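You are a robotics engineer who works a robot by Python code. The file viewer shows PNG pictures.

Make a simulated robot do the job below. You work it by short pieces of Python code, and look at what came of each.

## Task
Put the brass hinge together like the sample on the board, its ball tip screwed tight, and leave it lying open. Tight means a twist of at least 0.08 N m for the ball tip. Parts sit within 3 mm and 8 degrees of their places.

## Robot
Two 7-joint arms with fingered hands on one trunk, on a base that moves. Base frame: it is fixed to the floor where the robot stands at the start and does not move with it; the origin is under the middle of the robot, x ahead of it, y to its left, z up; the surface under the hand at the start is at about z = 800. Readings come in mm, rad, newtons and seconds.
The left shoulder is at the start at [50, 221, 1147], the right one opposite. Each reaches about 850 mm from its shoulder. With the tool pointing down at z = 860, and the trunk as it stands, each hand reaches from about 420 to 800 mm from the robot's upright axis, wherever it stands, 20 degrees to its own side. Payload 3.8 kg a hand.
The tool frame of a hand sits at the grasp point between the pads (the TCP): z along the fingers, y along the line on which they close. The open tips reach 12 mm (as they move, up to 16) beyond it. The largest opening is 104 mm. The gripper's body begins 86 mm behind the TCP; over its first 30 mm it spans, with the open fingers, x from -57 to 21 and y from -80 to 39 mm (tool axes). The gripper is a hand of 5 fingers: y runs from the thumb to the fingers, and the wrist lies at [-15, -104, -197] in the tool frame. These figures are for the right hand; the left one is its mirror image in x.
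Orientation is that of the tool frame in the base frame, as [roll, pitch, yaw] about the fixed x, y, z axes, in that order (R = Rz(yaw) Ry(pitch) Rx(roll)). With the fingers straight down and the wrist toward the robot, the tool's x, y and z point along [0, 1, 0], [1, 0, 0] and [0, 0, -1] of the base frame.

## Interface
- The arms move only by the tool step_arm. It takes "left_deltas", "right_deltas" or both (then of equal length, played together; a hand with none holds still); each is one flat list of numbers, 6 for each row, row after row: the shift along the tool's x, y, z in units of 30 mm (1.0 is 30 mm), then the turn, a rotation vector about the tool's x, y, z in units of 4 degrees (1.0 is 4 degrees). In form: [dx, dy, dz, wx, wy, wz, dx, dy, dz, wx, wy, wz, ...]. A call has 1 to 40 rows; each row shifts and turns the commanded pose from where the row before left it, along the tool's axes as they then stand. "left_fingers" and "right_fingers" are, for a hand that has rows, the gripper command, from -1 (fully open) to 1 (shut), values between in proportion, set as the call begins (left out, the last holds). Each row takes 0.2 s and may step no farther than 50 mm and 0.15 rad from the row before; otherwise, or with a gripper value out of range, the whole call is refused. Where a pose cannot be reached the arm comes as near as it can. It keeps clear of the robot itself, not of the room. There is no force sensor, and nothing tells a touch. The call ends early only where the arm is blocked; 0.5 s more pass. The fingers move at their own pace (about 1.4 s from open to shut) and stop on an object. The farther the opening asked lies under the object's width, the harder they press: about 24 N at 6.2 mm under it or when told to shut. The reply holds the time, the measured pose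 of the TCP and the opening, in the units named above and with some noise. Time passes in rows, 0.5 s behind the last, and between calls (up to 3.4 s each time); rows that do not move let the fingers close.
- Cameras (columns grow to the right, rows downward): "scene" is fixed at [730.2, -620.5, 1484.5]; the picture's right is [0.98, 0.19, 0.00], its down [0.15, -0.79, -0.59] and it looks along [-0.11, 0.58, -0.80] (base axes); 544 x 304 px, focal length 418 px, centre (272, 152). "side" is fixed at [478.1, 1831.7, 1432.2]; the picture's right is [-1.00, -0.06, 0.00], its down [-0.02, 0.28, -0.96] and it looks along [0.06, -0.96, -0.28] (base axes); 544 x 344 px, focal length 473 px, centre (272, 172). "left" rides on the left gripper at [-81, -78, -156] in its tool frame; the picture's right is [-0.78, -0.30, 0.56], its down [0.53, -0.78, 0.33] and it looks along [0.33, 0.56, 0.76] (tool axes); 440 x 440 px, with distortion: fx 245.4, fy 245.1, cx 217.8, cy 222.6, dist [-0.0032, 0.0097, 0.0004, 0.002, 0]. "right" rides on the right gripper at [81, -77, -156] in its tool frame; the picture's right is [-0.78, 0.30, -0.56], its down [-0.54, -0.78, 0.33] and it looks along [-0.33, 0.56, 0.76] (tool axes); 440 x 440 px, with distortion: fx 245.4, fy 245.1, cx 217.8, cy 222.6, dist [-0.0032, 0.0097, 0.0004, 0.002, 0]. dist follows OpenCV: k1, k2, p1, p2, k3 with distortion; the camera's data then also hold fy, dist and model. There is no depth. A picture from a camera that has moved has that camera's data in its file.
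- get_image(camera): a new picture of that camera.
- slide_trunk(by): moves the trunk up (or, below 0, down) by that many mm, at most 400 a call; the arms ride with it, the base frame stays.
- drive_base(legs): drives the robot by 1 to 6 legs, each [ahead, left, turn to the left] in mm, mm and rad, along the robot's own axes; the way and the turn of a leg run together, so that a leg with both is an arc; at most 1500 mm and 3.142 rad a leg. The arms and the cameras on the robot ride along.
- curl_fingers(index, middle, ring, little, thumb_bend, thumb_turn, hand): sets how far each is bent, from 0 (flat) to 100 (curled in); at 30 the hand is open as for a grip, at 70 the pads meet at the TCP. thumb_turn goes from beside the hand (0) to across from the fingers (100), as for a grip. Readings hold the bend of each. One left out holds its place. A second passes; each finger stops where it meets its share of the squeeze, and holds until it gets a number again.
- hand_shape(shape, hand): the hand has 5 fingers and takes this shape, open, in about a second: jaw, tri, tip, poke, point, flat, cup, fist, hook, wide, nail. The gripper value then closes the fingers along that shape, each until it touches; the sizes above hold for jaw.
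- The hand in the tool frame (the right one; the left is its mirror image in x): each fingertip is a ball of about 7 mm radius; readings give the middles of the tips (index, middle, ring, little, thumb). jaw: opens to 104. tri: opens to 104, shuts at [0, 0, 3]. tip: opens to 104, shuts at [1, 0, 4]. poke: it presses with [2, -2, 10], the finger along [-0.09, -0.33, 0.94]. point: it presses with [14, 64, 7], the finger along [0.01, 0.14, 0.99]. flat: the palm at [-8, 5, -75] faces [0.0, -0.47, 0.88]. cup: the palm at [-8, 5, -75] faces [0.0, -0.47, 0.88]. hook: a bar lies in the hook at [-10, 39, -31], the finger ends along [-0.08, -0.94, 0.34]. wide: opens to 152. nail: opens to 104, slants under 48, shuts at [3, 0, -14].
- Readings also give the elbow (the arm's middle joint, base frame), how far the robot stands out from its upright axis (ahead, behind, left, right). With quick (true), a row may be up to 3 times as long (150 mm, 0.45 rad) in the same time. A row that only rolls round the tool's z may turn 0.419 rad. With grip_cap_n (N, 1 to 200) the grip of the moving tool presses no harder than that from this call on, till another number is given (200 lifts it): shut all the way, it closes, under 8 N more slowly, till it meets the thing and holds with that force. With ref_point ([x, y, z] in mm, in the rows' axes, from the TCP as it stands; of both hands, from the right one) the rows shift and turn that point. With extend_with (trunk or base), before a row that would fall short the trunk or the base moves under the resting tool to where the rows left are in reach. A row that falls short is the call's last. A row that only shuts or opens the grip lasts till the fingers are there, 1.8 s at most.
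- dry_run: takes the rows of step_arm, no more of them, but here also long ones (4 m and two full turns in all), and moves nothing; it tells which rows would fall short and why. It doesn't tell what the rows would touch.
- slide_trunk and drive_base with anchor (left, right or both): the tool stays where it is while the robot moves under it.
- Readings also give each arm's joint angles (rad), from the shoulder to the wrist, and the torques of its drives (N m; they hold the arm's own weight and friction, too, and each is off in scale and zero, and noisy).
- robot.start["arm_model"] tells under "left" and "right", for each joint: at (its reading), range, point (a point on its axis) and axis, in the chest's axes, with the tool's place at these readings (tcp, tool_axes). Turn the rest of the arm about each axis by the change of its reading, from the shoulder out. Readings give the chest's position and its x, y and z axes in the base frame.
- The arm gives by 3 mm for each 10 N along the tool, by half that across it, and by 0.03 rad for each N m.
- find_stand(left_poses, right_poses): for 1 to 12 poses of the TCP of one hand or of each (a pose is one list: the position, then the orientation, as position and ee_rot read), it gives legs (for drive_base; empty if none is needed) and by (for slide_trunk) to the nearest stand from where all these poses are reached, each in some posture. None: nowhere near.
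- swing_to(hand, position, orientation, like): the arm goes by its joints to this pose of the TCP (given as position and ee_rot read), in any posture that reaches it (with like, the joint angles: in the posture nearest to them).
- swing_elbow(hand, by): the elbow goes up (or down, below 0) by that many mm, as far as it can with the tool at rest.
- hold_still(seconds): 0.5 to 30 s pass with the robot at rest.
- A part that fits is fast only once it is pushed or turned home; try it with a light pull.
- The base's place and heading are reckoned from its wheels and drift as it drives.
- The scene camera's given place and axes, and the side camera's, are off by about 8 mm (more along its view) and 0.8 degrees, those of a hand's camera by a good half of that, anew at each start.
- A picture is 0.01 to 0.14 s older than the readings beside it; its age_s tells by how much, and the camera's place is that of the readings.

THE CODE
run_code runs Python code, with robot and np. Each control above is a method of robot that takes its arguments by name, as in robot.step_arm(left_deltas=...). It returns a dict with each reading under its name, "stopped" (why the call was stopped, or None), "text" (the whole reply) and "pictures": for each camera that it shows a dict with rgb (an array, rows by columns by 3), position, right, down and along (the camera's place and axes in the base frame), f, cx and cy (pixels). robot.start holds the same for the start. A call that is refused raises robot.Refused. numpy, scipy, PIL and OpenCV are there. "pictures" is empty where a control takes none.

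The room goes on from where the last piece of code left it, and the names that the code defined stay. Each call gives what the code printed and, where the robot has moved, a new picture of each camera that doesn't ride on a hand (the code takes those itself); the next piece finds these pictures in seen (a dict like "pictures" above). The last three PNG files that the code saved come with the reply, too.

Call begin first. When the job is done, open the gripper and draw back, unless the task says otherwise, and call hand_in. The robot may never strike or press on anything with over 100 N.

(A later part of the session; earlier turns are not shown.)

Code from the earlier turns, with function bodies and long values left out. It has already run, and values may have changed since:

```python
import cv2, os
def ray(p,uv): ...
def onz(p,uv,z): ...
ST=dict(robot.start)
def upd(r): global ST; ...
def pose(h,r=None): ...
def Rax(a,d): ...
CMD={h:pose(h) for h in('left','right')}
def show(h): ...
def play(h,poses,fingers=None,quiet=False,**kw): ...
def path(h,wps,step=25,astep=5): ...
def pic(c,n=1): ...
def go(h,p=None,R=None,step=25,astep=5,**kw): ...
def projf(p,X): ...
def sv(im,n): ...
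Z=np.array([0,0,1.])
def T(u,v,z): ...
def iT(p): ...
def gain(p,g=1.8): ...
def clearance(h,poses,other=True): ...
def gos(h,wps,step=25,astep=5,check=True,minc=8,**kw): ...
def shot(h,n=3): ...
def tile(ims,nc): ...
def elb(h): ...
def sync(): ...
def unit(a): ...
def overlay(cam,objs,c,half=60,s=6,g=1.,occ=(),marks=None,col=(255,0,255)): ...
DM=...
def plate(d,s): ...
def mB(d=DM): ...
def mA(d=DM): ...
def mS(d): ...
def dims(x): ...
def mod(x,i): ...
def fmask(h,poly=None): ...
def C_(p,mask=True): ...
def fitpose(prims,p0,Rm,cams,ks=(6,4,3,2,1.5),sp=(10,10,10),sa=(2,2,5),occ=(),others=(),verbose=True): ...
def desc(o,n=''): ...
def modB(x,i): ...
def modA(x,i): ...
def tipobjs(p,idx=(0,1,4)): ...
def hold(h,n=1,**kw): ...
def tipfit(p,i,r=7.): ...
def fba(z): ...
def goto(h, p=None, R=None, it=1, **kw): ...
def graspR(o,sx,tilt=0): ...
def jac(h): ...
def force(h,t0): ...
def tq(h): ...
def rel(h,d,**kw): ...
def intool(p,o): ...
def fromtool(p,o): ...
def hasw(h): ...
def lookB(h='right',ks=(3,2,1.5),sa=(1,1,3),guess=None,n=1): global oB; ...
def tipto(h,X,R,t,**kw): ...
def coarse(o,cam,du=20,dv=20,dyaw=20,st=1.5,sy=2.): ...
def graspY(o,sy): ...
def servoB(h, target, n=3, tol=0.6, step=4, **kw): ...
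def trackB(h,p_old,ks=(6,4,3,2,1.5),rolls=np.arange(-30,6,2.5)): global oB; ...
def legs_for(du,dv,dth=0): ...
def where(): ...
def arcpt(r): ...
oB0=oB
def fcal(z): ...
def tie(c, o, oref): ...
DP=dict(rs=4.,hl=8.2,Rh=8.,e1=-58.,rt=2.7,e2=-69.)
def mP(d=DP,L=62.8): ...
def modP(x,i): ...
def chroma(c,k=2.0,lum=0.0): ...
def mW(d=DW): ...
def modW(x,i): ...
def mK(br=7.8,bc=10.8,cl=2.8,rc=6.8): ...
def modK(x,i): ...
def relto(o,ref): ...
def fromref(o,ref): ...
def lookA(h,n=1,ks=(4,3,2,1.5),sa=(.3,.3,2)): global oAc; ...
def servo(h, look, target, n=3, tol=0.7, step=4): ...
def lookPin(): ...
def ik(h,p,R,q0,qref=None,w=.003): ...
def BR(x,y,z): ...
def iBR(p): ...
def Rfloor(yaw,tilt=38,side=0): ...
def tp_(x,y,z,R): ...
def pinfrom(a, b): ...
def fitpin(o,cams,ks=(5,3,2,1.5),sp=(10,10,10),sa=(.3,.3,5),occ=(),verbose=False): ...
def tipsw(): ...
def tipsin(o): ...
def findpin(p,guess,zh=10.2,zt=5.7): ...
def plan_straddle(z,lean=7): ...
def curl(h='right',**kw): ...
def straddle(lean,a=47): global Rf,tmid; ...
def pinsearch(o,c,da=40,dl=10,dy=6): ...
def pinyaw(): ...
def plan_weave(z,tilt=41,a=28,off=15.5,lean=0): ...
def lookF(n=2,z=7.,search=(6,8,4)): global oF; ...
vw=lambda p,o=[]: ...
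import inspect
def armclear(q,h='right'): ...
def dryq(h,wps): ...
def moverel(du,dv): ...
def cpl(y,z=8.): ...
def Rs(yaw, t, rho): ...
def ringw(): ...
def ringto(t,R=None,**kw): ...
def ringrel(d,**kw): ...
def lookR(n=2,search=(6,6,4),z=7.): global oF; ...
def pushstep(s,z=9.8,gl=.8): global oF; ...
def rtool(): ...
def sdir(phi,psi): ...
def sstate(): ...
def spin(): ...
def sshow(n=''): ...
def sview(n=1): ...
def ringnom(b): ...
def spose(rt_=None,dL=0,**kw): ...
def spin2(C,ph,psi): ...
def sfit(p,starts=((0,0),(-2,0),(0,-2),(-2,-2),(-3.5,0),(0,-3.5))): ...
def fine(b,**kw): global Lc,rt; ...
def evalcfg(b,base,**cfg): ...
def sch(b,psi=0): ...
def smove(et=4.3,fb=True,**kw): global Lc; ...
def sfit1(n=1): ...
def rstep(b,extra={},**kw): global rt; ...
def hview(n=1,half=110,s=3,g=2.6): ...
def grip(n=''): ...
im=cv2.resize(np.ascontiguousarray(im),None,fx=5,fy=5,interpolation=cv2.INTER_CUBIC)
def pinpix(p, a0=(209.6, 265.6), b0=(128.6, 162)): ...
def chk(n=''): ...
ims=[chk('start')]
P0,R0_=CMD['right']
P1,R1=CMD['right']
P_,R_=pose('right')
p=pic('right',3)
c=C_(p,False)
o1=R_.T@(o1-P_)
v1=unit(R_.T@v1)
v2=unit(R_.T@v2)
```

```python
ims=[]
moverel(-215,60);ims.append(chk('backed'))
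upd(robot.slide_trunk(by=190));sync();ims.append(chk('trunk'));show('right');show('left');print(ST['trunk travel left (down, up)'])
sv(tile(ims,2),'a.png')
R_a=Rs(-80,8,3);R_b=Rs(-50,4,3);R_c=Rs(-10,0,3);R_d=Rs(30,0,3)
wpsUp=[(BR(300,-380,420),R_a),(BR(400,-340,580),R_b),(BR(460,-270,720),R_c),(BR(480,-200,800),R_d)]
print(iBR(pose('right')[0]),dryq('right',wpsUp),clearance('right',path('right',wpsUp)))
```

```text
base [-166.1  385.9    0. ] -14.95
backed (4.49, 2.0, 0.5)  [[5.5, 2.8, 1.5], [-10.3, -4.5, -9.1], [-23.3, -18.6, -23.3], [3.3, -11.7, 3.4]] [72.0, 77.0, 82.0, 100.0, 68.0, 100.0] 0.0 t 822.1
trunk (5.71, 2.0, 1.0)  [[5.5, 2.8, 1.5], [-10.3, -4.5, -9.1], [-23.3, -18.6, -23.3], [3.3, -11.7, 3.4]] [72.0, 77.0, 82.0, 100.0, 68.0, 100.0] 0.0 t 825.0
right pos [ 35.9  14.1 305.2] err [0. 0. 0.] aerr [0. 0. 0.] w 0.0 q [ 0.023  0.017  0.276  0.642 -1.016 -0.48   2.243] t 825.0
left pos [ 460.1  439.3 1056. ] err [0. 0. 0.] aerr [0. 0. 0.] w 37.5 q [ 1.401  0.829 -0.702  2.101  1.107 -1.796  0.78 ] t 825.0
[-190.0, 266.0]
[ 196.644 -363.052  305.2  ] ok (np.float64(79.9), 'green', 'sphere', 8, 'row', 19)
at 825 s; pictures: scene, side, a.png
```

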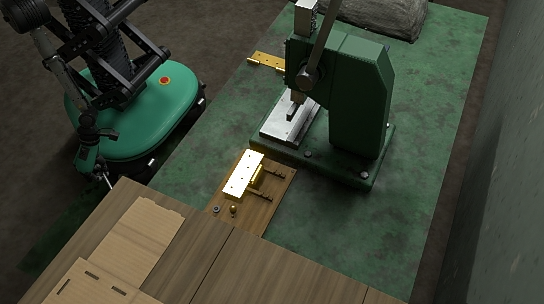

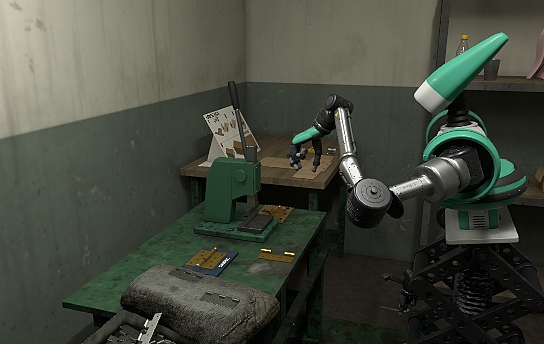

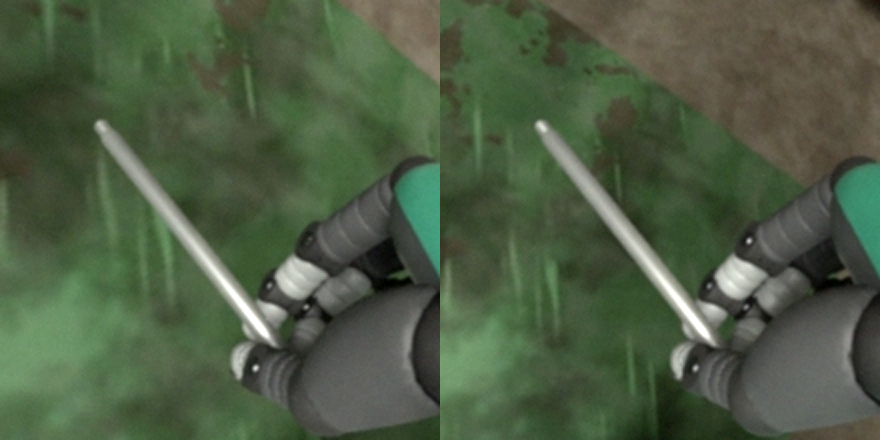

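```python
wpsUp=[(BR(290,-380,420),R_a),(BR(380,-340,590),R_b),(BR(430,-270,750),R_c),(BR(480,-200,800),R_d)]
ims=[]
for w in wpsUp:
    gos('right',[w],22,4.5,quiet=True);ims.append(chk('leg'))
    if abs(ST['right_bend'][0]-72)>3: break
show('right');elb('right');elb('left')
sv(tile(ims,4),'a.png')
```

```text
leg (6.02, 2.5, 1.0)  [[5.5, 2.8, 1.5], [-10.3, -4.5, -9.1], [-23.3, -18.6, -23.3], [3.3, -11.7, 3.4]] [72.0, 77.0, 82.0, 100.0, 68.0, 100.0] 0.0 t 826.9
leg (8.61, 2.5, 1.5)  [[5.5, 2.8, 1.5], [-10.3, -4.5, -9.1], [-23.3, -18.6, -23.3], [3.3, -11.7, 3.4]] [72.0, 77.0, 82.0, 100.0, 68.0, 100.0] 0.0 t 829.1
leg (11.29, 3.0, 1.5)  [[4.7, 2.7, 2.2], [-10.6, -5.0, -9.0], [-24.1, -19.5, -24.0], [3.4, -11.3, 2.5]] [72.0, 77.0, 82.0, 100.0, 68.0, 100.0] 0.0 t 831.9
leg (9.56, 1.5, 1.5)  [[4.7, 2.7, 2.2], [-10.6, -5.0, -9.0], [-24.1, -19.5, -24.0], [3.4, -11.3, 2.5]] [72.0, 77.0, 82.0, 100.0, 68.0, 100.0] 0.0 t 834.4
right pos [352.6  98.7 798.4] err [ 0.866  0.189 -1.6  ] aerr [-0.092 -0.178 -0.099] w 0.0 q [ 0.37   0.873 -0.312  2.11   0.911 -1.199  0.119] t 834.4
right shoulder [-101.  164. 1109.] elbow [-38. -54. 922.] wrist [236. 113. 996.] arm clearance (288.8, 'wood')
left shoulder [-100.  606. 1109.] elbow [ 106.  809. 1057.] wrist [ 229.  576. 1254.] arm clearance (280.8, 'bag')
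at 834 s; pictures: scene, side, a.png
```

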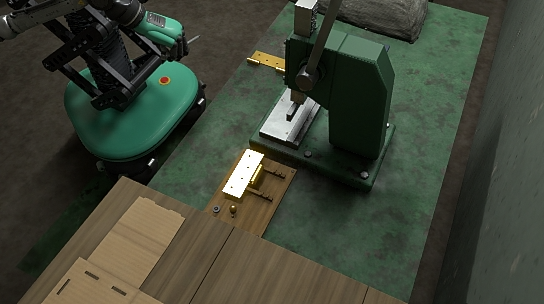

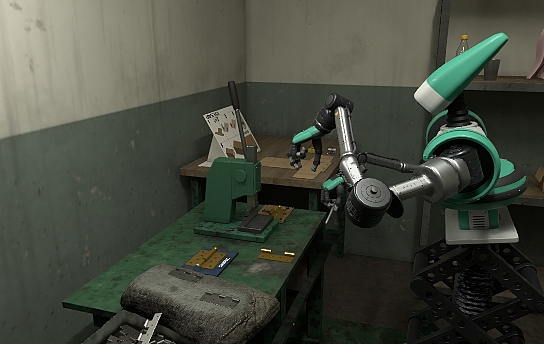

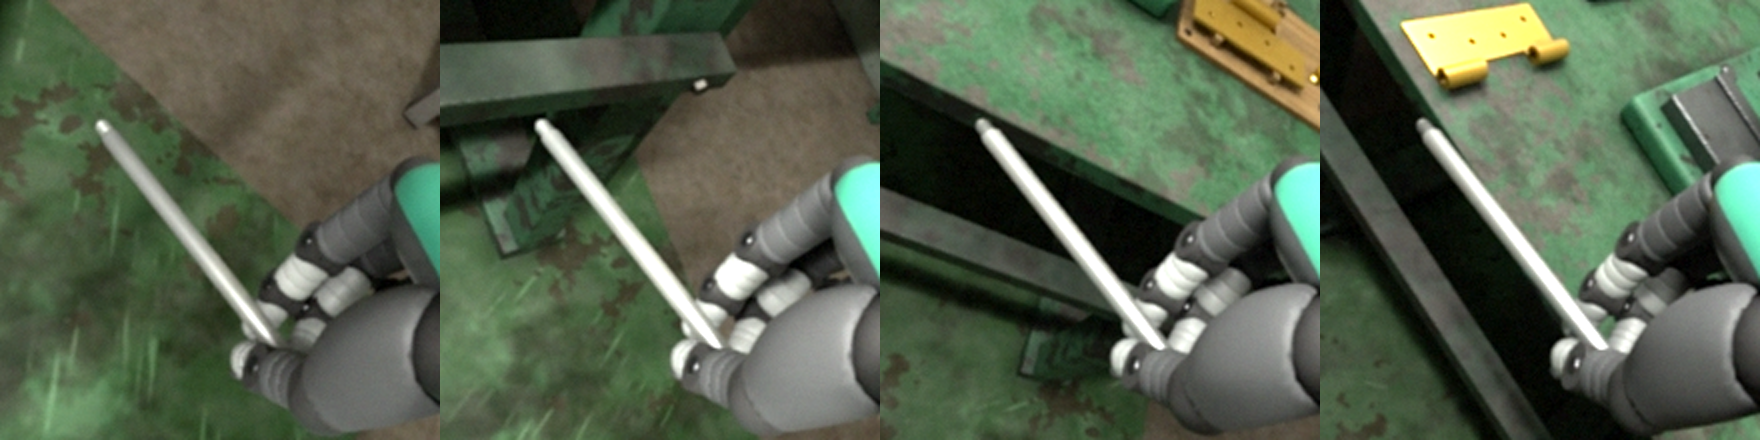

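```python
ims=[]
moverel(140,-15);ims.append(chk('drive'));elb('right');elb('left')
aT=unit(np.array([.79,.54,.30]));tipT=np.array([100,58,30.]);pinchT=np.array([5,-5,-5.])
def layR(yaw,roll):
    R=Rfloor(yaw,0);a=R@aT;hz=unit(a*[1,1,0]);return Rax(np.cross(hz,Z),roll)@R
RLAY=layR(80,11.5);print(iT(RLAY@aT),(RLAY@tipT)[2]-3.5,(np.array(ST['right_fingertips'])@RLAY.T)[:,2]-7)
pL=T(512,182,0)
w=[(T(490,175,770),layR(55,6)),(pL+[0,0,725],RLAY)]
print(dryq('right',w+[(pL+[0,0,681],RLAY)]),clearance('right',path('right',w+[(pL+[0,0,683],RLAY)])))
gos('right',w,18,4.5);elb('right');ims.append(chk('low'))
p=shot('right',2);sv(tile([tile(ims,1),cv2.resize(gain(p,1.3)['rgb'],None,fx=2,fy=2,interpolation=cv2.INTER_CUBIC)],2),'a.png')
```

```text
base [-28.1 373.    0. ] -15.07
drive (5.42, 0.5, 3.0)  [[4.7, 2.7, 2.2], [-10.6, -5.0, -9.0], [-24.1, -19.5, -24.0], [3.4, -11.3, 2.5]] [72.0, 77.0, 82.0, 100.0, 68.0, 100.0] 0.0 t 836.2
right shoulder [  33.  150. 1109.] elbow [ 96. -68. 922.] wrist [370.  99. 996.] arm clearance (182.7, 'phead')
left shoulder [  34.  592. 1109.] elbow [ 240.  794. 1057.] wrist [ 363.  561. 1254.] arm clearance (220.7, 'bag')
[-0.711  0.695 -0.103] -9.913352556080604 [ -8.078  -0.488  10.358  51.989 -10.162]
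ok (np.float64(3.2), 'anvil', 'sphere', 7, 'row', 13)
right pos [542.5  45.  723.9] err [ 0.841  1.717 -1.1  ] aerr [-0.148  0.046  0.098] w 0.0 q [ 0.834  0.552 -0.531  1.169  1.491 -1.456 -1.187] t 839.2
right shoulder [  34.  148. 1109.] elbow [209.   7. 920.] wrist [535.  50. 904.] arm clearance (66.8, 'hub')
low (5.28, 7.5, 6.0)  [[4.2, 2.2, 1.8], [-10.6, -5.0, -9.0], [-24.1, -19.5, -24.0], [3.4, -11.3, 2.5]] [72.0, 77.0, 83.0, 100.0, 68.0, 100.0] 0.0 t 839.2
at 840 s; pictures: scene, side, a.png
```

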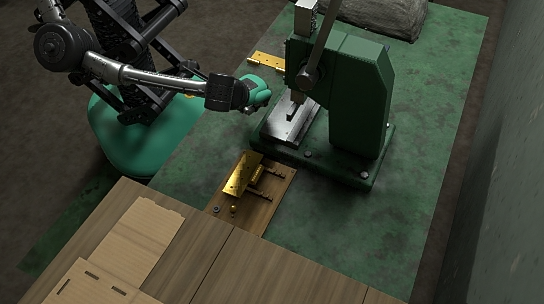

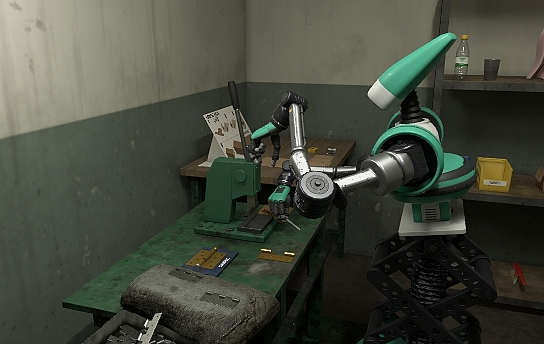

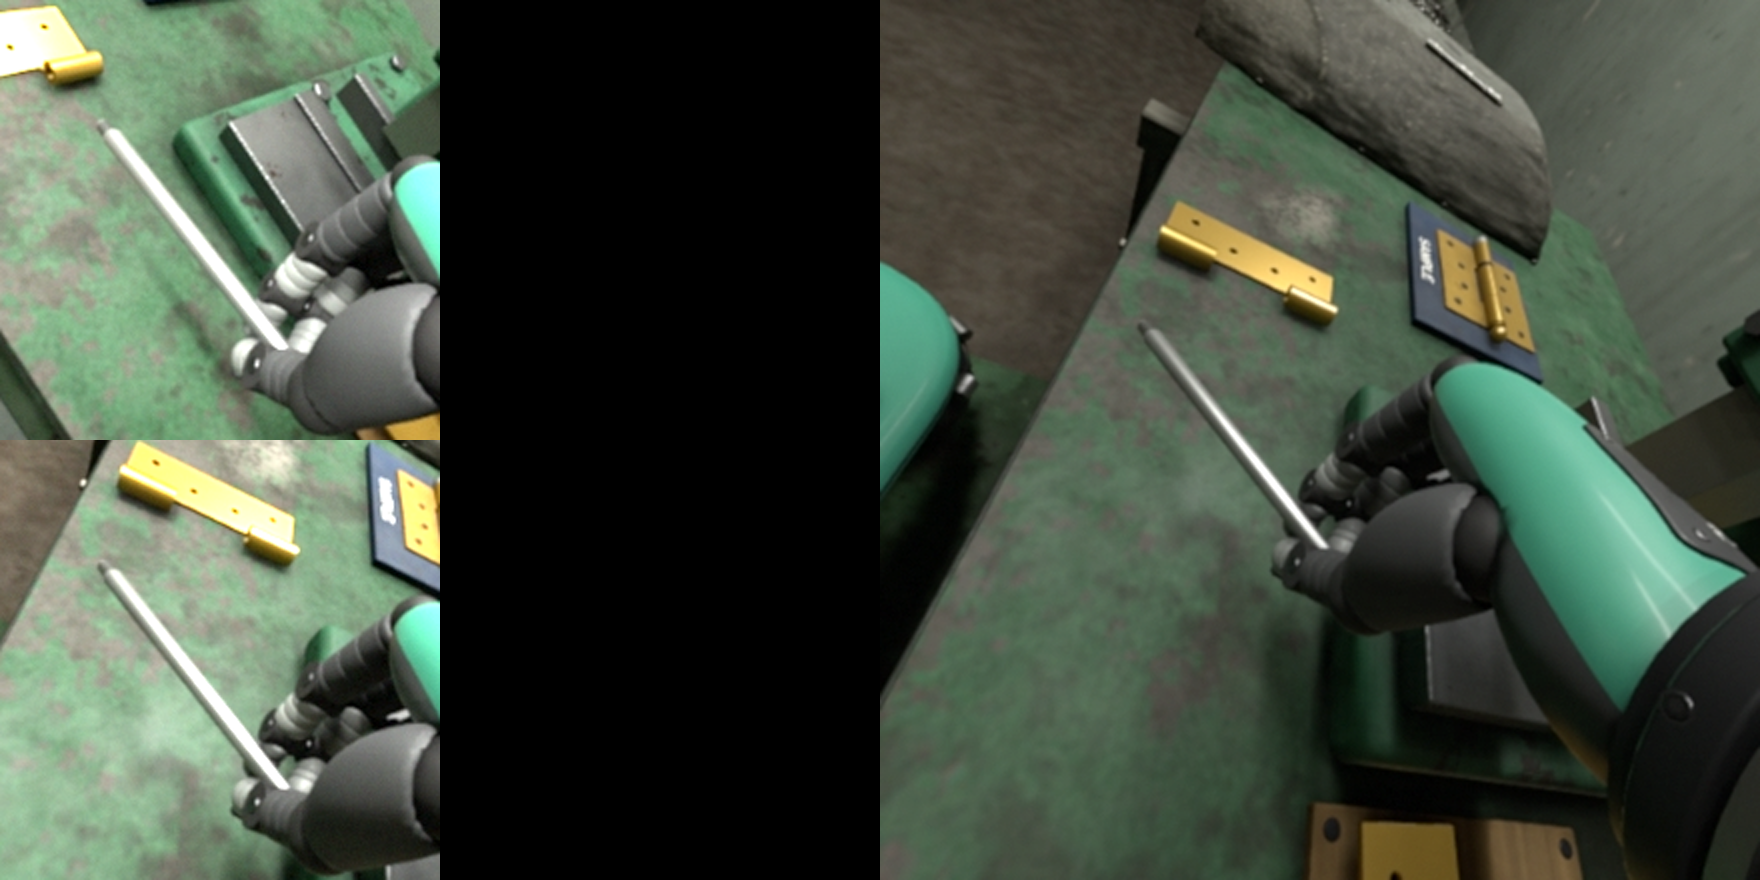

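```python
pL=T(505,178,0)
go('right',pL+[0,0,695],RLAY,step=8,check=False);ims=[hview(s=2,g=1.3)]
goto('right',pL+[0,0,682],RLAY,step=4,check=False);ims.append(hview(s=2,g=1.3));grip()
upd(robot.curl_fingers(hand='right',thumb_bend=60));grip();ims.append(hview(s=2,g=1.3))
upd(robot.curl_fingers(hand='right',thumb_bend=52));grip();ims.append(hview(s=2,g=1.3))
sv(tile(ims,4),'a.png')
```

```text
right pos [534.1  42.9 692.7] err [ 0.238  1.669 -2.3  ] aerr [ 0.256  0.114 -0.131] w 0.0 q [ 0.798  0.538 -0.529  1.117  1.489 -1.424 -1.255] t 840.9
right pos [534.8  42.7 680.9] err [ 0.938  1.469 -1.1  ] aerr [-0.275  0.041 -0.056] w 0.0 q [ 0.796  0.525 -0.536  1.087  1.475 -1.407 -1.279] t 842.9
 [[6.7, 2.0, 1.4], [-10.5, -4.4, -6.9], [-24.1, -19.5, -24.0], [1.0, -7.4, 2.6]] [72.0, 75.0, 83.0, 100.0, 68.0, 100.0] 0.0 t 842.9
 [[5.7, 3.4, 2.5], [-10.6, -1.2, -5.4], [-23.4, -17.7, -23.1], [3.4, -12.5, 3.0]] [72.0, 75.0, 82.0, 100.0, 67.0, 100.0] 1.1 t 844.2
 [[5.7, 3.4, 2.5], [-9.9, -4.6, -8.3], [-23.4, -17.7, -23.1], [-3.5, -41.6, 2.7]] [72.0, 76.0, 82.0, 100.0, 49.0, 100.0] 30.4 t 845.5
at 845 s; pictures: scene, side, a.png
```

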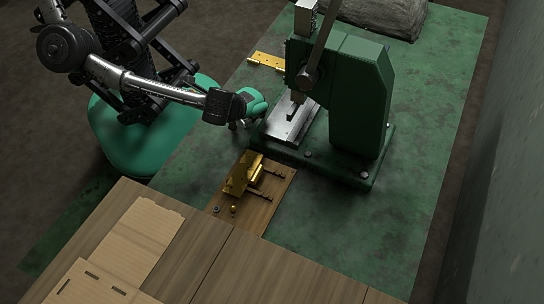

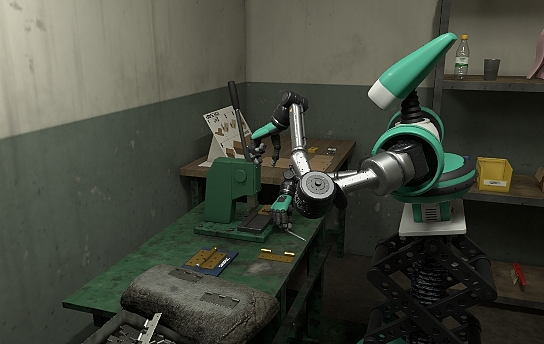

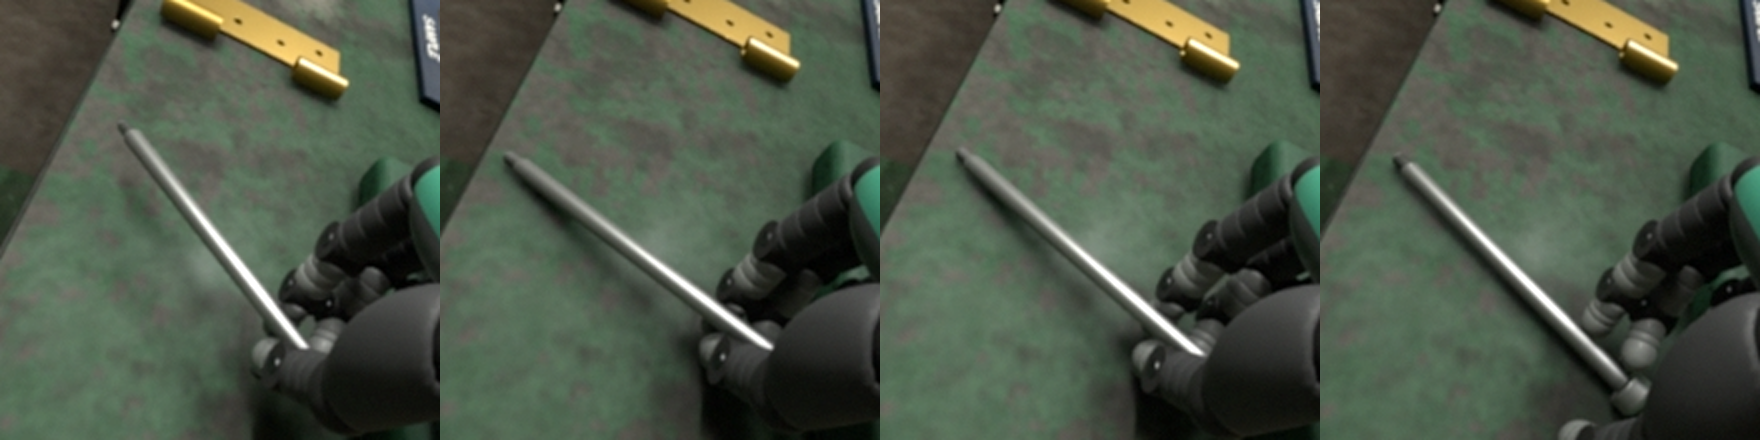

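```python
rel('right',[0,0,50],step=8)
p=shot('right',3);c=C_(p,False)
sv(cv2.resize(gain(p,1.3)['rgb'],None,fx=2,fy=2,interpolation=cv2.INTER_CUBIC),'a.png')
print(DM,DP)
```

```text
right pos [535.3  42.7 730.2] err [ 1.438  1.469 -1.8  ] aerr [-0.247 -0.035 -0.122] w 31.0 q [ 0.808  0.574 -0.508  1.225  1.491 -1.468 -1.162] t 847.1
{'L': 62.77839746196382, 'W': 52.026270741098244, 'R': 7.95, 't': 2.8635399750513955, 'g': 26.75, 'wi': 8.966316947343179, 'h1': 46.1, 'b1': 37.8885490685475, 'h2': 16.029338213886355, 'b2': 26.903760664665246, 'rh': 2.65, 'a0': -26.45, 'a1': 20.6, 'w0': 20.4, 'w1': 26.4, 'hl': 8.25006501302483, 'Rh': 8.181367164941802, 'bc': 10.823624920150076, 'br': 7.7248414513255845, 'cl': 2.8268763806859374} {'rs': 3.98, 'hl': 9.7, 'Rh': 7.9, 'e1': -58.0, 'rt': 2.7, 'e2': -69.8}
at 848 s; pictures: scene, side, a.png
```

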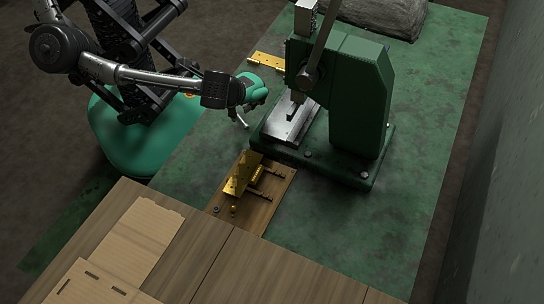

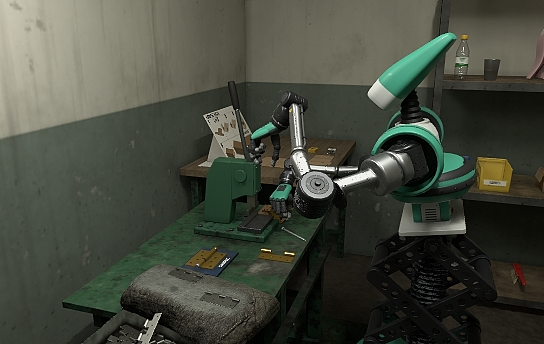

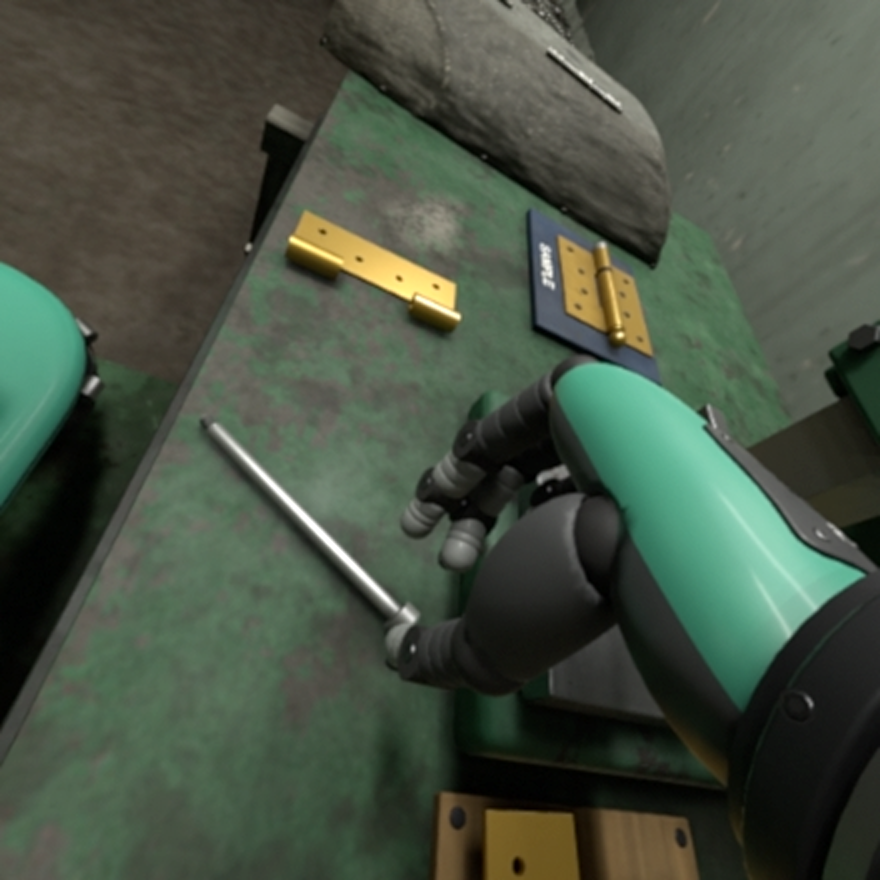

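```python
ZT=669.7
hd=onz(c,(402/2-.25,618/2-.25),ZT+7.9);tp=onz(c,(203/2-.25,421/2-.25),ZT+3.8);print(iT(hd),iT(tp),np.linalg.norm(hd-tp))
oP=fitpin(pinfrom(hd,tp),[c],ks=(3,2,1.5),sp=(3,3,.5),sa=(.3,.5,5));desc(oP,'pin')
oB=coarse(oB0,c,14,14,6);oB=fitpose(mB(),oB[1],oB[2],[c],sp=(10,10,1.5),sa=(.3,.3,4));desc(oB,'B');desc(oB0,'B0')
for uv in[(345,75),(196,400),(30,715)]: print('edge',iT(onz(c,(uv[0]/2-.25,uv[1]/2-.25),ZT)).round(1))
print('press corner',iT(onz(c,(457/2-.25,755/2-.25),ZT)).round(1))
sv(overlay(c,[oP,oB],(oP[1]+oB[1])/2,130,4,1.3),'a.png')
```

```text
[519.957 162.57  677.6  ] [404.989 232.706 673.5  ] 134.735553037867
pin p [462.54 196.59 675.59] yaw -31.48 pitch 1.69 roll 0.00
fit n 262 med 0.23 inl 0.79 x [ 0.23   0.315  0.382  0.099 -0.104 -0.842] sd [0.128 0.512 0.361 0.13  0.122 0.207]
B p [468.69 380.45 678.35] yaw 1.40 pitch -0.11 roll 0.46
B0 p [465.96 377.64 677.97] yaw 0.24 pitch -0.22 roll 0.37
edge [384.1 682.3 669.7]
edge [397.4 245.5 669.7]
edge [396.1 105.5 669.7]
press corner [557.7 112.3 669.7]
at 848 s; pictures: a.png
```

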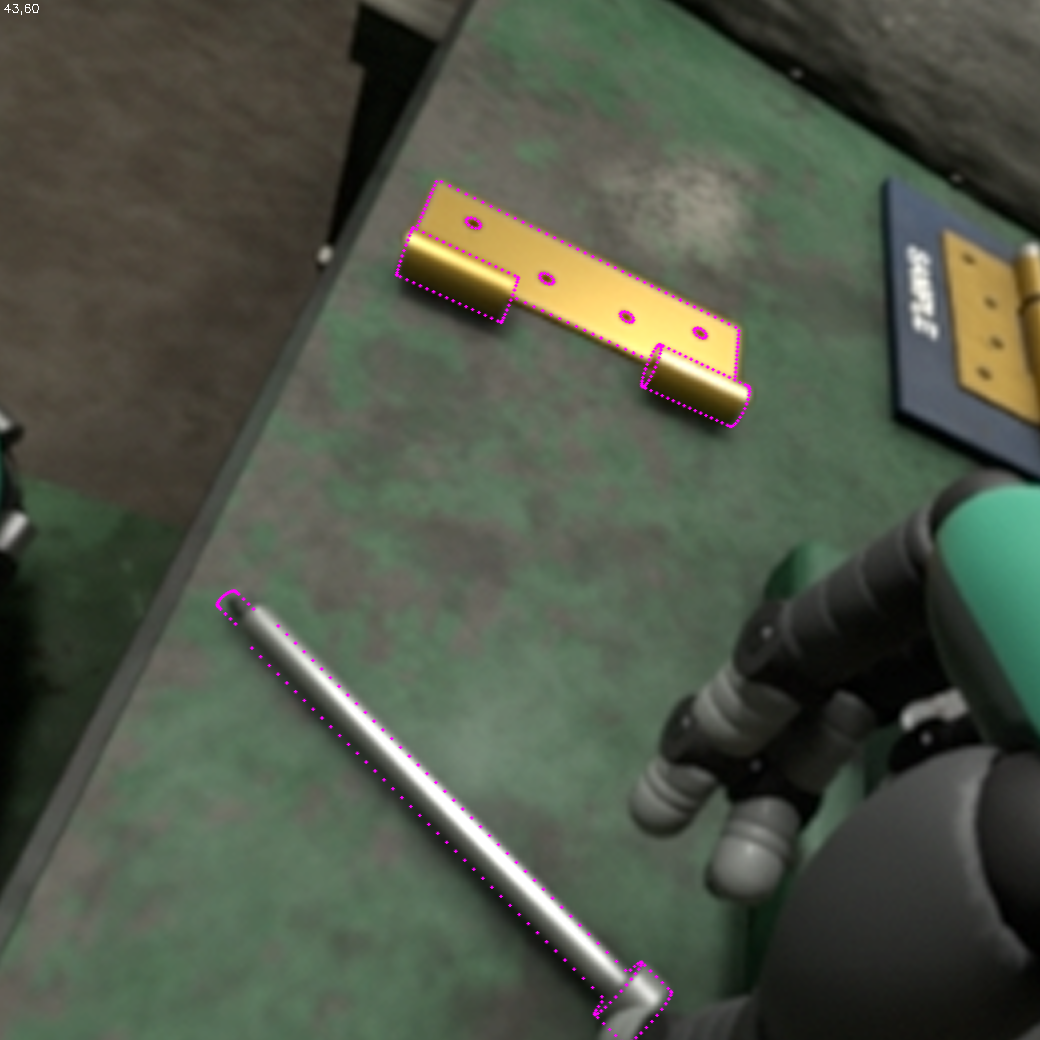

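```python
gos('right',[(T(480,150,800),Rfloor(50,0)),(T(430,40,860),Rfloor(15,0))],25,5)
upd(robot.hand_shape(shape='nail',hand='right'))
upd(robot.slide_trunk(by=-105,anchor='right'));sync();show('right');show('left');elb('right');elb('left')
upd(robot.hand_shape(shape='nail',hand='left'));upd(robot.hold_still(seconds=1))
NAIL={}
for g in(-1,-.4,0,.2,.4,.55,.7,.85,1):
    hold('left',1,fingers=g,quiet=True);NAIL[g]=(ST['left_width'],ST['left_fingertips']);print(g,ST['left_width'],ST['left_fingertips'],ST['left_bend'])
```

```text
right pos [424.  -70.7 859.5] err [-1.701  1.955 -0.5  ] aerr [-0.344 -0.206 -0.102] w 30.9 q [-0.08   1.14   0.283  2.203  1.08  -1.171  0.222] t 850.9
right pos [424.8 -70.9 861.2] err [0. 0. 0.] aerr [0. 0. 0.] w 104.0 q [ 0.099  1.194  0.67   2.334  1.361 -1.484  0.274] t 854.1
left pos [584.7 389.3 951.2] err [0. 0. 0.] aerr [0. 0. 0.] w 37.5 q [ 1.478  0.737 -0.496  2.225  1.1   -2.009  0.812] t 854.1
right shoulder [ 78. 149. 985.] elbow [  77. -129.  892.] wrist [ 329.    3. 1058.] arm clearance (202.0, 'wood')
left shoulder [ 79. 591. 985.] elbow [294. 777. 911.] wrist [ 362.  560. 1150.] arm clearance (67.2, 'bag')
-1 100.4 [[-1.2, 57.2, 3.2], [9.1, -4.9, -47.4], [25.2, -7.4, -54.4], [35.7, -8.4, -61.2], [0.6, -59.9, 1.8]] [31.0, 93.0, 95.0, 96.0, 32.0, 97.0]
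-0.4 72.1 [[-0.3, 41.6, 4.0], [9.1, -4.9, -47.4], [25.2, -7.4, -54.4], [35.7, -8.4, -61.2], [-0.3, -42.7, 3.6]] [42.0, 93.0, 95.0, 96.0, 43.0, 99.0]
0 53.2 [[-0.8, 28.9, -9.7], [9.3, -4.4, -48.6], [24.6, -6.7, -56.3], [35.8, -9.3, -61.9], [-0.7, -31.6, -10.3]] [60.0, 94.0, 96.0, 96.0, 38.0, 100.0]
0.2 41.2 [[-0.6, 26.7, -14.5], [9.3, -4.0, -47.4], [24.9, -6.9, -54.8], [36.5, -8.1, -62.1], [-0.8, -28.8, -14.8]] [64.0, 93.0, 95.0, 96.0, 42.0, 100.0]
0.4 30.2 [[-1.8, 22.5, -14.1], [8.9, -4.3, -48.3], [24.9, -6.9, -54.8], [36.2, -8.2, -62.2], [-2.0, -22.5, -14.9]] [70.0, 93.0, 95.0, 96.0, 50.0, 100.0]
0.55 21.6 [[-3.1, 18.1, -13.9], [8.9, -4.3, -48.3], [24.9, -6.9, -54.8], [36.2, -7.6, -61.5], [-3.3, -18.1, -14.9]] [72.0, 93.0, 95.0, 97.0, 50.0, 100.0]
0.7 15.1 [[-3.8, 12.7, -13.5], [9.2, -4.0, -47.2], [24.9, -6.9, -54.8], [36.2, -7.6, -61.5], [-2.7, -15.3, -16.1]] [74.0, 93.0, 95.0, 96.0, 50.0, 100.0]
0.85 6.0 [[-2.5, 11.1, -13.9], [9.2, -4.0, -47.2], [24.9, -6.9, -54.8], [36.2, -7.6, -61.5], [-2.4, -11.8, -15.2]] [74.0, 93.0, 95.0, 96.0, 50.0, 100.0]
1 0.0 [[-4.3, 5.1, -13.4], [9.0, -4.2, -47.3], [25.3, -6.1, -55.9], [36.2, -7.6, -61.5], [-2.8, -7.2, -16.7]] [76.0, 94.0, 96.0, 96.0, 51.0, 100.0]
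at 866 s; pictures: scene, side
```

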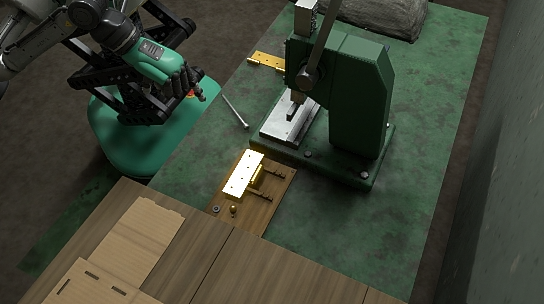

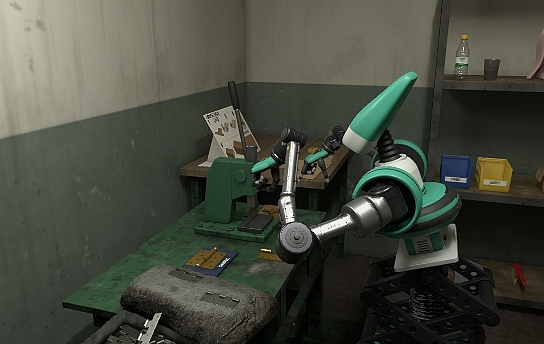

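```python
hold('left',1,fingers=.6,quiet=True);print(ST['left_width'],ST['left_fingertips'])
tnL=np.array([-3.1,0,-14.5]);tnR=np.array([3.1,0,-14.5])
RP=graspR(oP,1);print(iT(RP[:,0]))
comP=oP[1]+oP[2][:,0]*14
w=[(T(450,420,880),Rfloor(-45,0)),(T(455,300,800),Rfloor(-90,0)),(comP*[1,1,0]+[0,0,ZT+70]-RP@tnL,RP)]
low=(comP*[1,1,0]+[0,0,ZT+7]-RP@tnL,RP)
print(dryq('left',w+[low]),clearance('left',path('left',w)),clearance('left',[low]))
gos('left',w,25,5);elb('left')
p=shot('left',3);c=C_(p,False)
oP=fitpin(oP,[c],ks=(6,4,3,2,1.5),sp=(6,6,.5),sa=(.3,.5,5));desc(oP,'pin')
sv(overlay(c,[oP],oP[1],130,4,1.0),'a.png')
```

```text
20.1 [[-3.5, 17.8, -13.5], [9.0, -4.2, -47.3], [25.3, -6.1, -55.9], [36.2, -7.6, -61.5], [-1.2, -18.3, -14.4]]
[ 0.853 -0.522  0.   ]
ok (np.float64(-0.5), 'phead', 'sphere', 0, 'row', 23) (np.float64(-0.5), 'phead', 'sphere', 0, 'row', 0)
Traceback (most recent call last):
  File "code137", line 9, in <module>
    gos('left',w,25,5);elb('left')
    ~~~^^^^^^^^^^^^^^^
  File "code13", line 30, in gos
    if c[0]<minc: raise Exception('clearance %s'%(c,))
                  ^^^^^^^^^^^^^^^^^^^^^^^^^^^^^^^^^^^^
Exception: clearance (np.float64(-0.5), 'phead', 'sphere', 0, 'row', 23)
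at 867 s; pictures: scene, side
```

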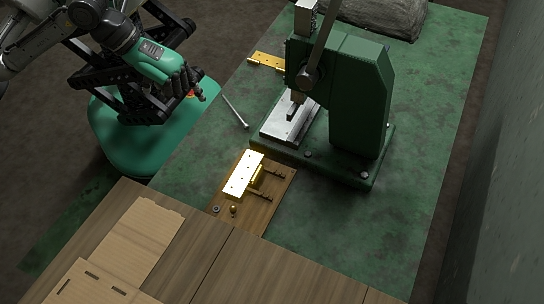

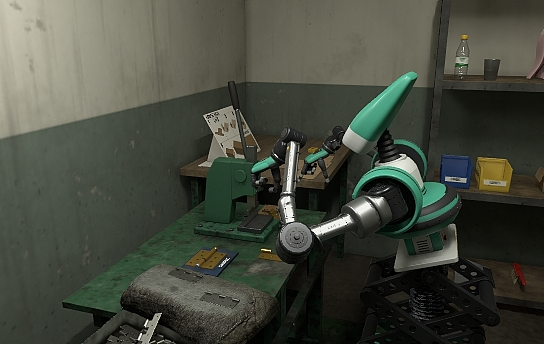

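```python
RP=graspR(oP,1)@Rax([0,1,0],9);print(iT(RP@np.array([15,-104,-197.])))
w=[(T(450,420,880),Rfloor(-45,0)),(T(455,300,800),Rfloor(-90,0)),(comP*[1,1,0]+[0,0,ZT+60]-RP@tnL,RP)]
low=(comP*[1,1,0]+[0,0,ZT+7]-RP@tnL,RP)
print(dryq('left',w+[low]),clearance('left',path('left',w)),clearance('left',[low]))
gos('left',w,25,5);elb('left')
p=shot('left',3);c=C_(p,False)
oP=fitpin(oP,[c],ks=(6,4,3,2,1.5),sp=(6,6,.5),sa=(.3,.5,5));desc(oP,'pin')
sv(overlay(c,[oP],oP[1],130,4,1.0),'a.png')
```

```text
[ 40.665  97.049 196.921]
ok (np.float64(26.9), 'phead', 'sphere', 0, 'row', 23) (np.float64(25.1), 'green', 'sphere', 9, 'row', 0)
left pos [512.7  56.2 716.1] err [1.736 0.036 0.237] aerr [ 0.404  0.413 -0.39 ] w 20.1 q [ 1.443 -0.03  -1.115  1.222  1.438 -1.354 -1.108] t 872.0
left shoulder [ 81. 592. 984.] elbow [345. 556. 859.] wrist [522. 284. 914.] arm clearance (21.8, 'phead')
pin p [463.64 199.03 675.31] yaw -32.61 pitch 1.49 roll 0.04
at 872 s; pictures: scene, side, a.png
```

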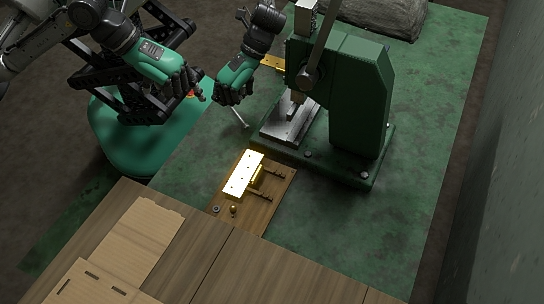

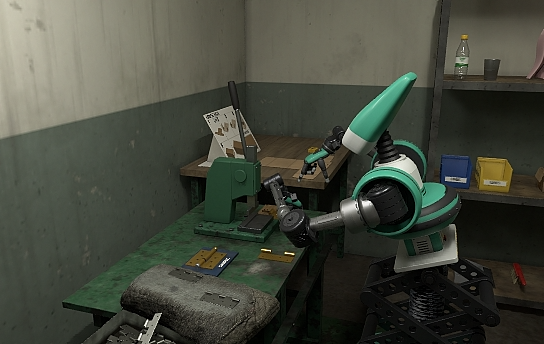

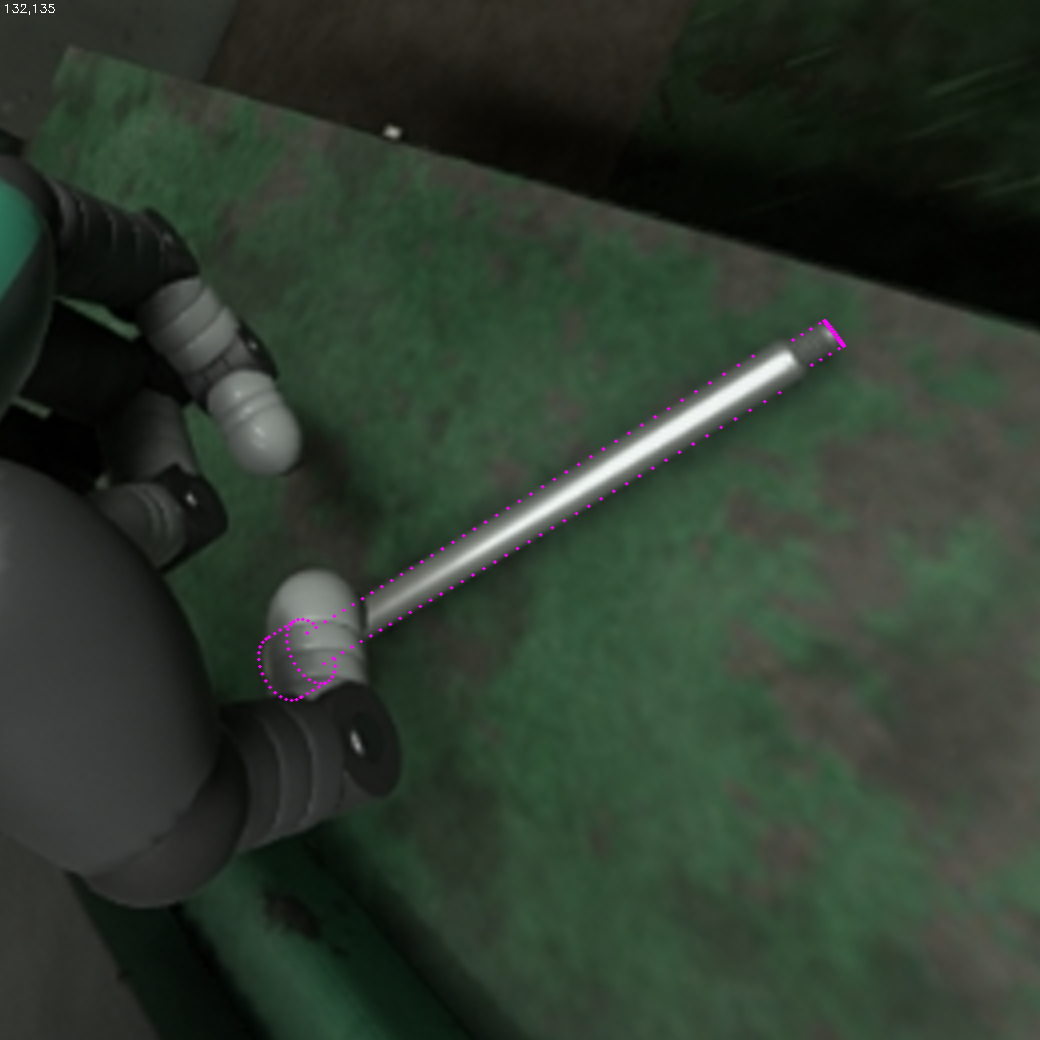

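```python
def tipw(h,i=None):
    p_,R_=pose(h);t=p_+np.array(ST[h+'_fingertips'])@R_.T;return (t[0]+t[4])/2 if i is None else t[i]
def nailpt(h):
    p_,R_=pose(h);return p_+R_@(tnL if h=='left' else tnR)
def mv(h,d,step=4,R=None,**kw): return go(h,CMD[h][0]+d,R,step=step,check=False,quiet=True,**kw)
def lookP(h='left',n=2,sp=(3,3,.5),sa=(.3,.5,3),ks=(3,2,1.5)):
    global oP
    p=shot(h,n);oP=fitpin(oP,[C_(p,False)],ks=ks,sp=sp,sa=sa);desc(oP,'  pin');print('   nail in pin',((nailpt(h)-oP[1])@oP[2]).round(1),'z-ZT %.1f'%(nailpt(h)[2]-ZT),'w',ST[h+'_width']);return p
RP=graspR(oP,1)@Rax([0,1,0],9);comP=oP[1]+oP[2][:,0]*13
go('left',comP*[1,1,0]+[0,0,ZT+18]-RP@tnL,RP,step=8,check=False);p=lookP()
e=(oP[1]+oP[2][:,0]*13-nailpt('left'))*[1,1,0];mv('left',e+Z*(ZT+11-nailpt('left')[2]));p=lookP()
t0=np.array(ST['left_joint torques'])
for k in range(4):
    mv('left',-Z*1.8,step=2);print('z %.1f'%(nailpt('left')[2]-ZT),'err',iT(pose('left')[0]-CMD['left'][0]).round(1),'F',force('left',t0).round(1),ST['left_fingertips'][0],ST['left_fingertips'][4])
    if (pose('left')[0]-CMD['left'][0])[2]>2.2: break
p=lookP();sv(overlay(C_(p,False),[oP],oP[1],90,5,1.0),'a.png')
```

```text
left pos [511.   59.6 673.6] err [-0.71   0.888 -0.263] aerr [-0.126  0.314  0.009] w 20.1 q [ 1.377 -0.024 -1.136  1.187  1.417 -1.306 -1.189] t 874.1
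  pin p [463.24 198.41 675.27] yaw -32.51 pitch 1.56 roll 0.03
   nail in pin [11.8  0.8 10.4] z-ZT 16.2 w 20.1
  pin p [462.54 198.86 675.24] yaw -32.47 pitch 1.64 roll 0.03
   nail in pin [14.4  0.   6.3] z-ZT 12.2 w 20.1
z 12.3 err [-0.6 -0.3  1.4] F [0.  0.8 1. ] [-3.5, 17.8, -13.5] [-1.2, -18.3, -14.4]
z 9.8 err [0.5 0.4 0.7] F [-0.   0.4  0.6] [-3.5, 17.8, -13.5] [-1.2, -18.3, -14.4]
z 9.4 err [-0.9  2.1  2.1] F [-0.   0.4  0.9] [-3.5, 17.8, -13.5] [-1.2, -18.3, -14.4]
z 6.1 err [-0.7 -0.   0.5] F [ 0.2 -0.1  2.7] [-3.3, 17.9, -14.0] [-1.2, -18.3, -14.4]
  pin p [463.27 197.88 675.22] yaw -32.43 pitch 1.71 roll 0.03
   nail in pin [13.5  0.2 -0.1] z-ZT 5.9 w 20.6
at 880 s; pictures: scene, side, a.png
```

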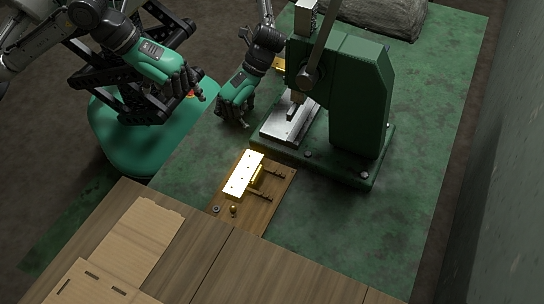

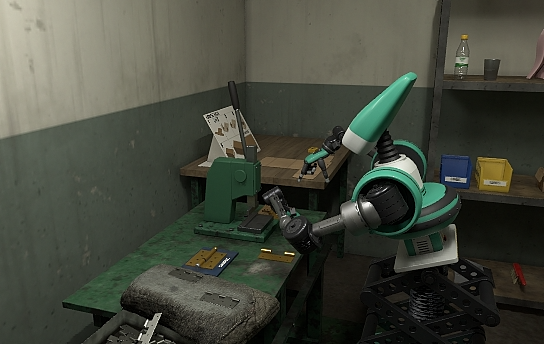

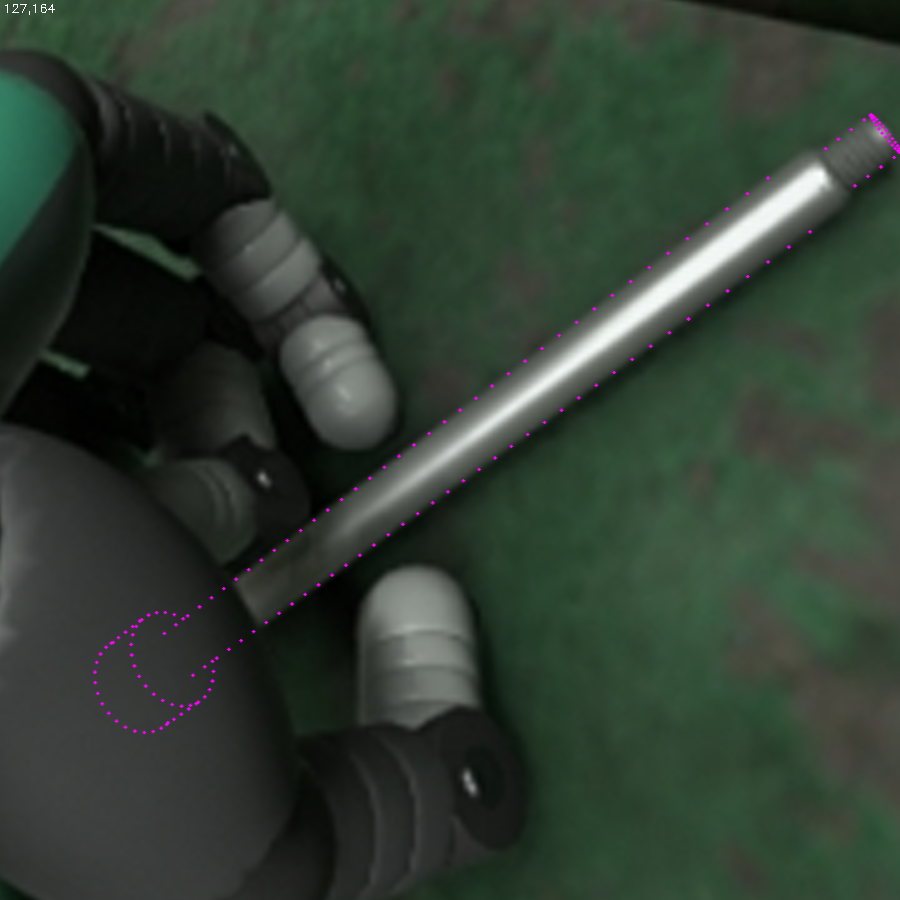

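```python
def lview(h='left',x0=110,y0=130,w=240,s=3,g=1.):
    p=pic(h,1);return cv2.resize(np.ascontiguousarray(gain(p,g)['rgb'][y0:y0+w,x0:x0+w]),None,fx=s,fy=s,interpolation=cv2.INTER_CUBIC)
def gp(h='left',n=''): print(n,'w',ST[h+'_width'],ST[h+'_fingertips'][0],ST[h+'_fingertips'][4],'z %.1f'%(nailpt(h)[2]-ZT),'t',ST['clock'])
hold('left',1,fingers=1,grip_cap_n=5,quiet=True);gp();ims=[lview(s=2)]
upd(robot.hold_still(seconds=1));gp();ims.append(lview(s=2))
mv('left',Z*8,step=4);gp();ims.append(lview(s=2))
sv(tile(ims,3),'a.png')
```

```text
w 10.3 [-3.2, 9.6, -14.8] [-1.6, -12.9, -15.0] z 6.1 t 880.2
 w 4.7 [-4.5, 6.6, -14.7] [-3.6, -11.8, -17.0] z 5.7 t 881.3
 w 2.6 [-4.4, 7.7, -13.0] [-3.6, -10.6, -15.4] z 13.5 t 882.2
at 882 s; pictures: scene, side, a.png
```

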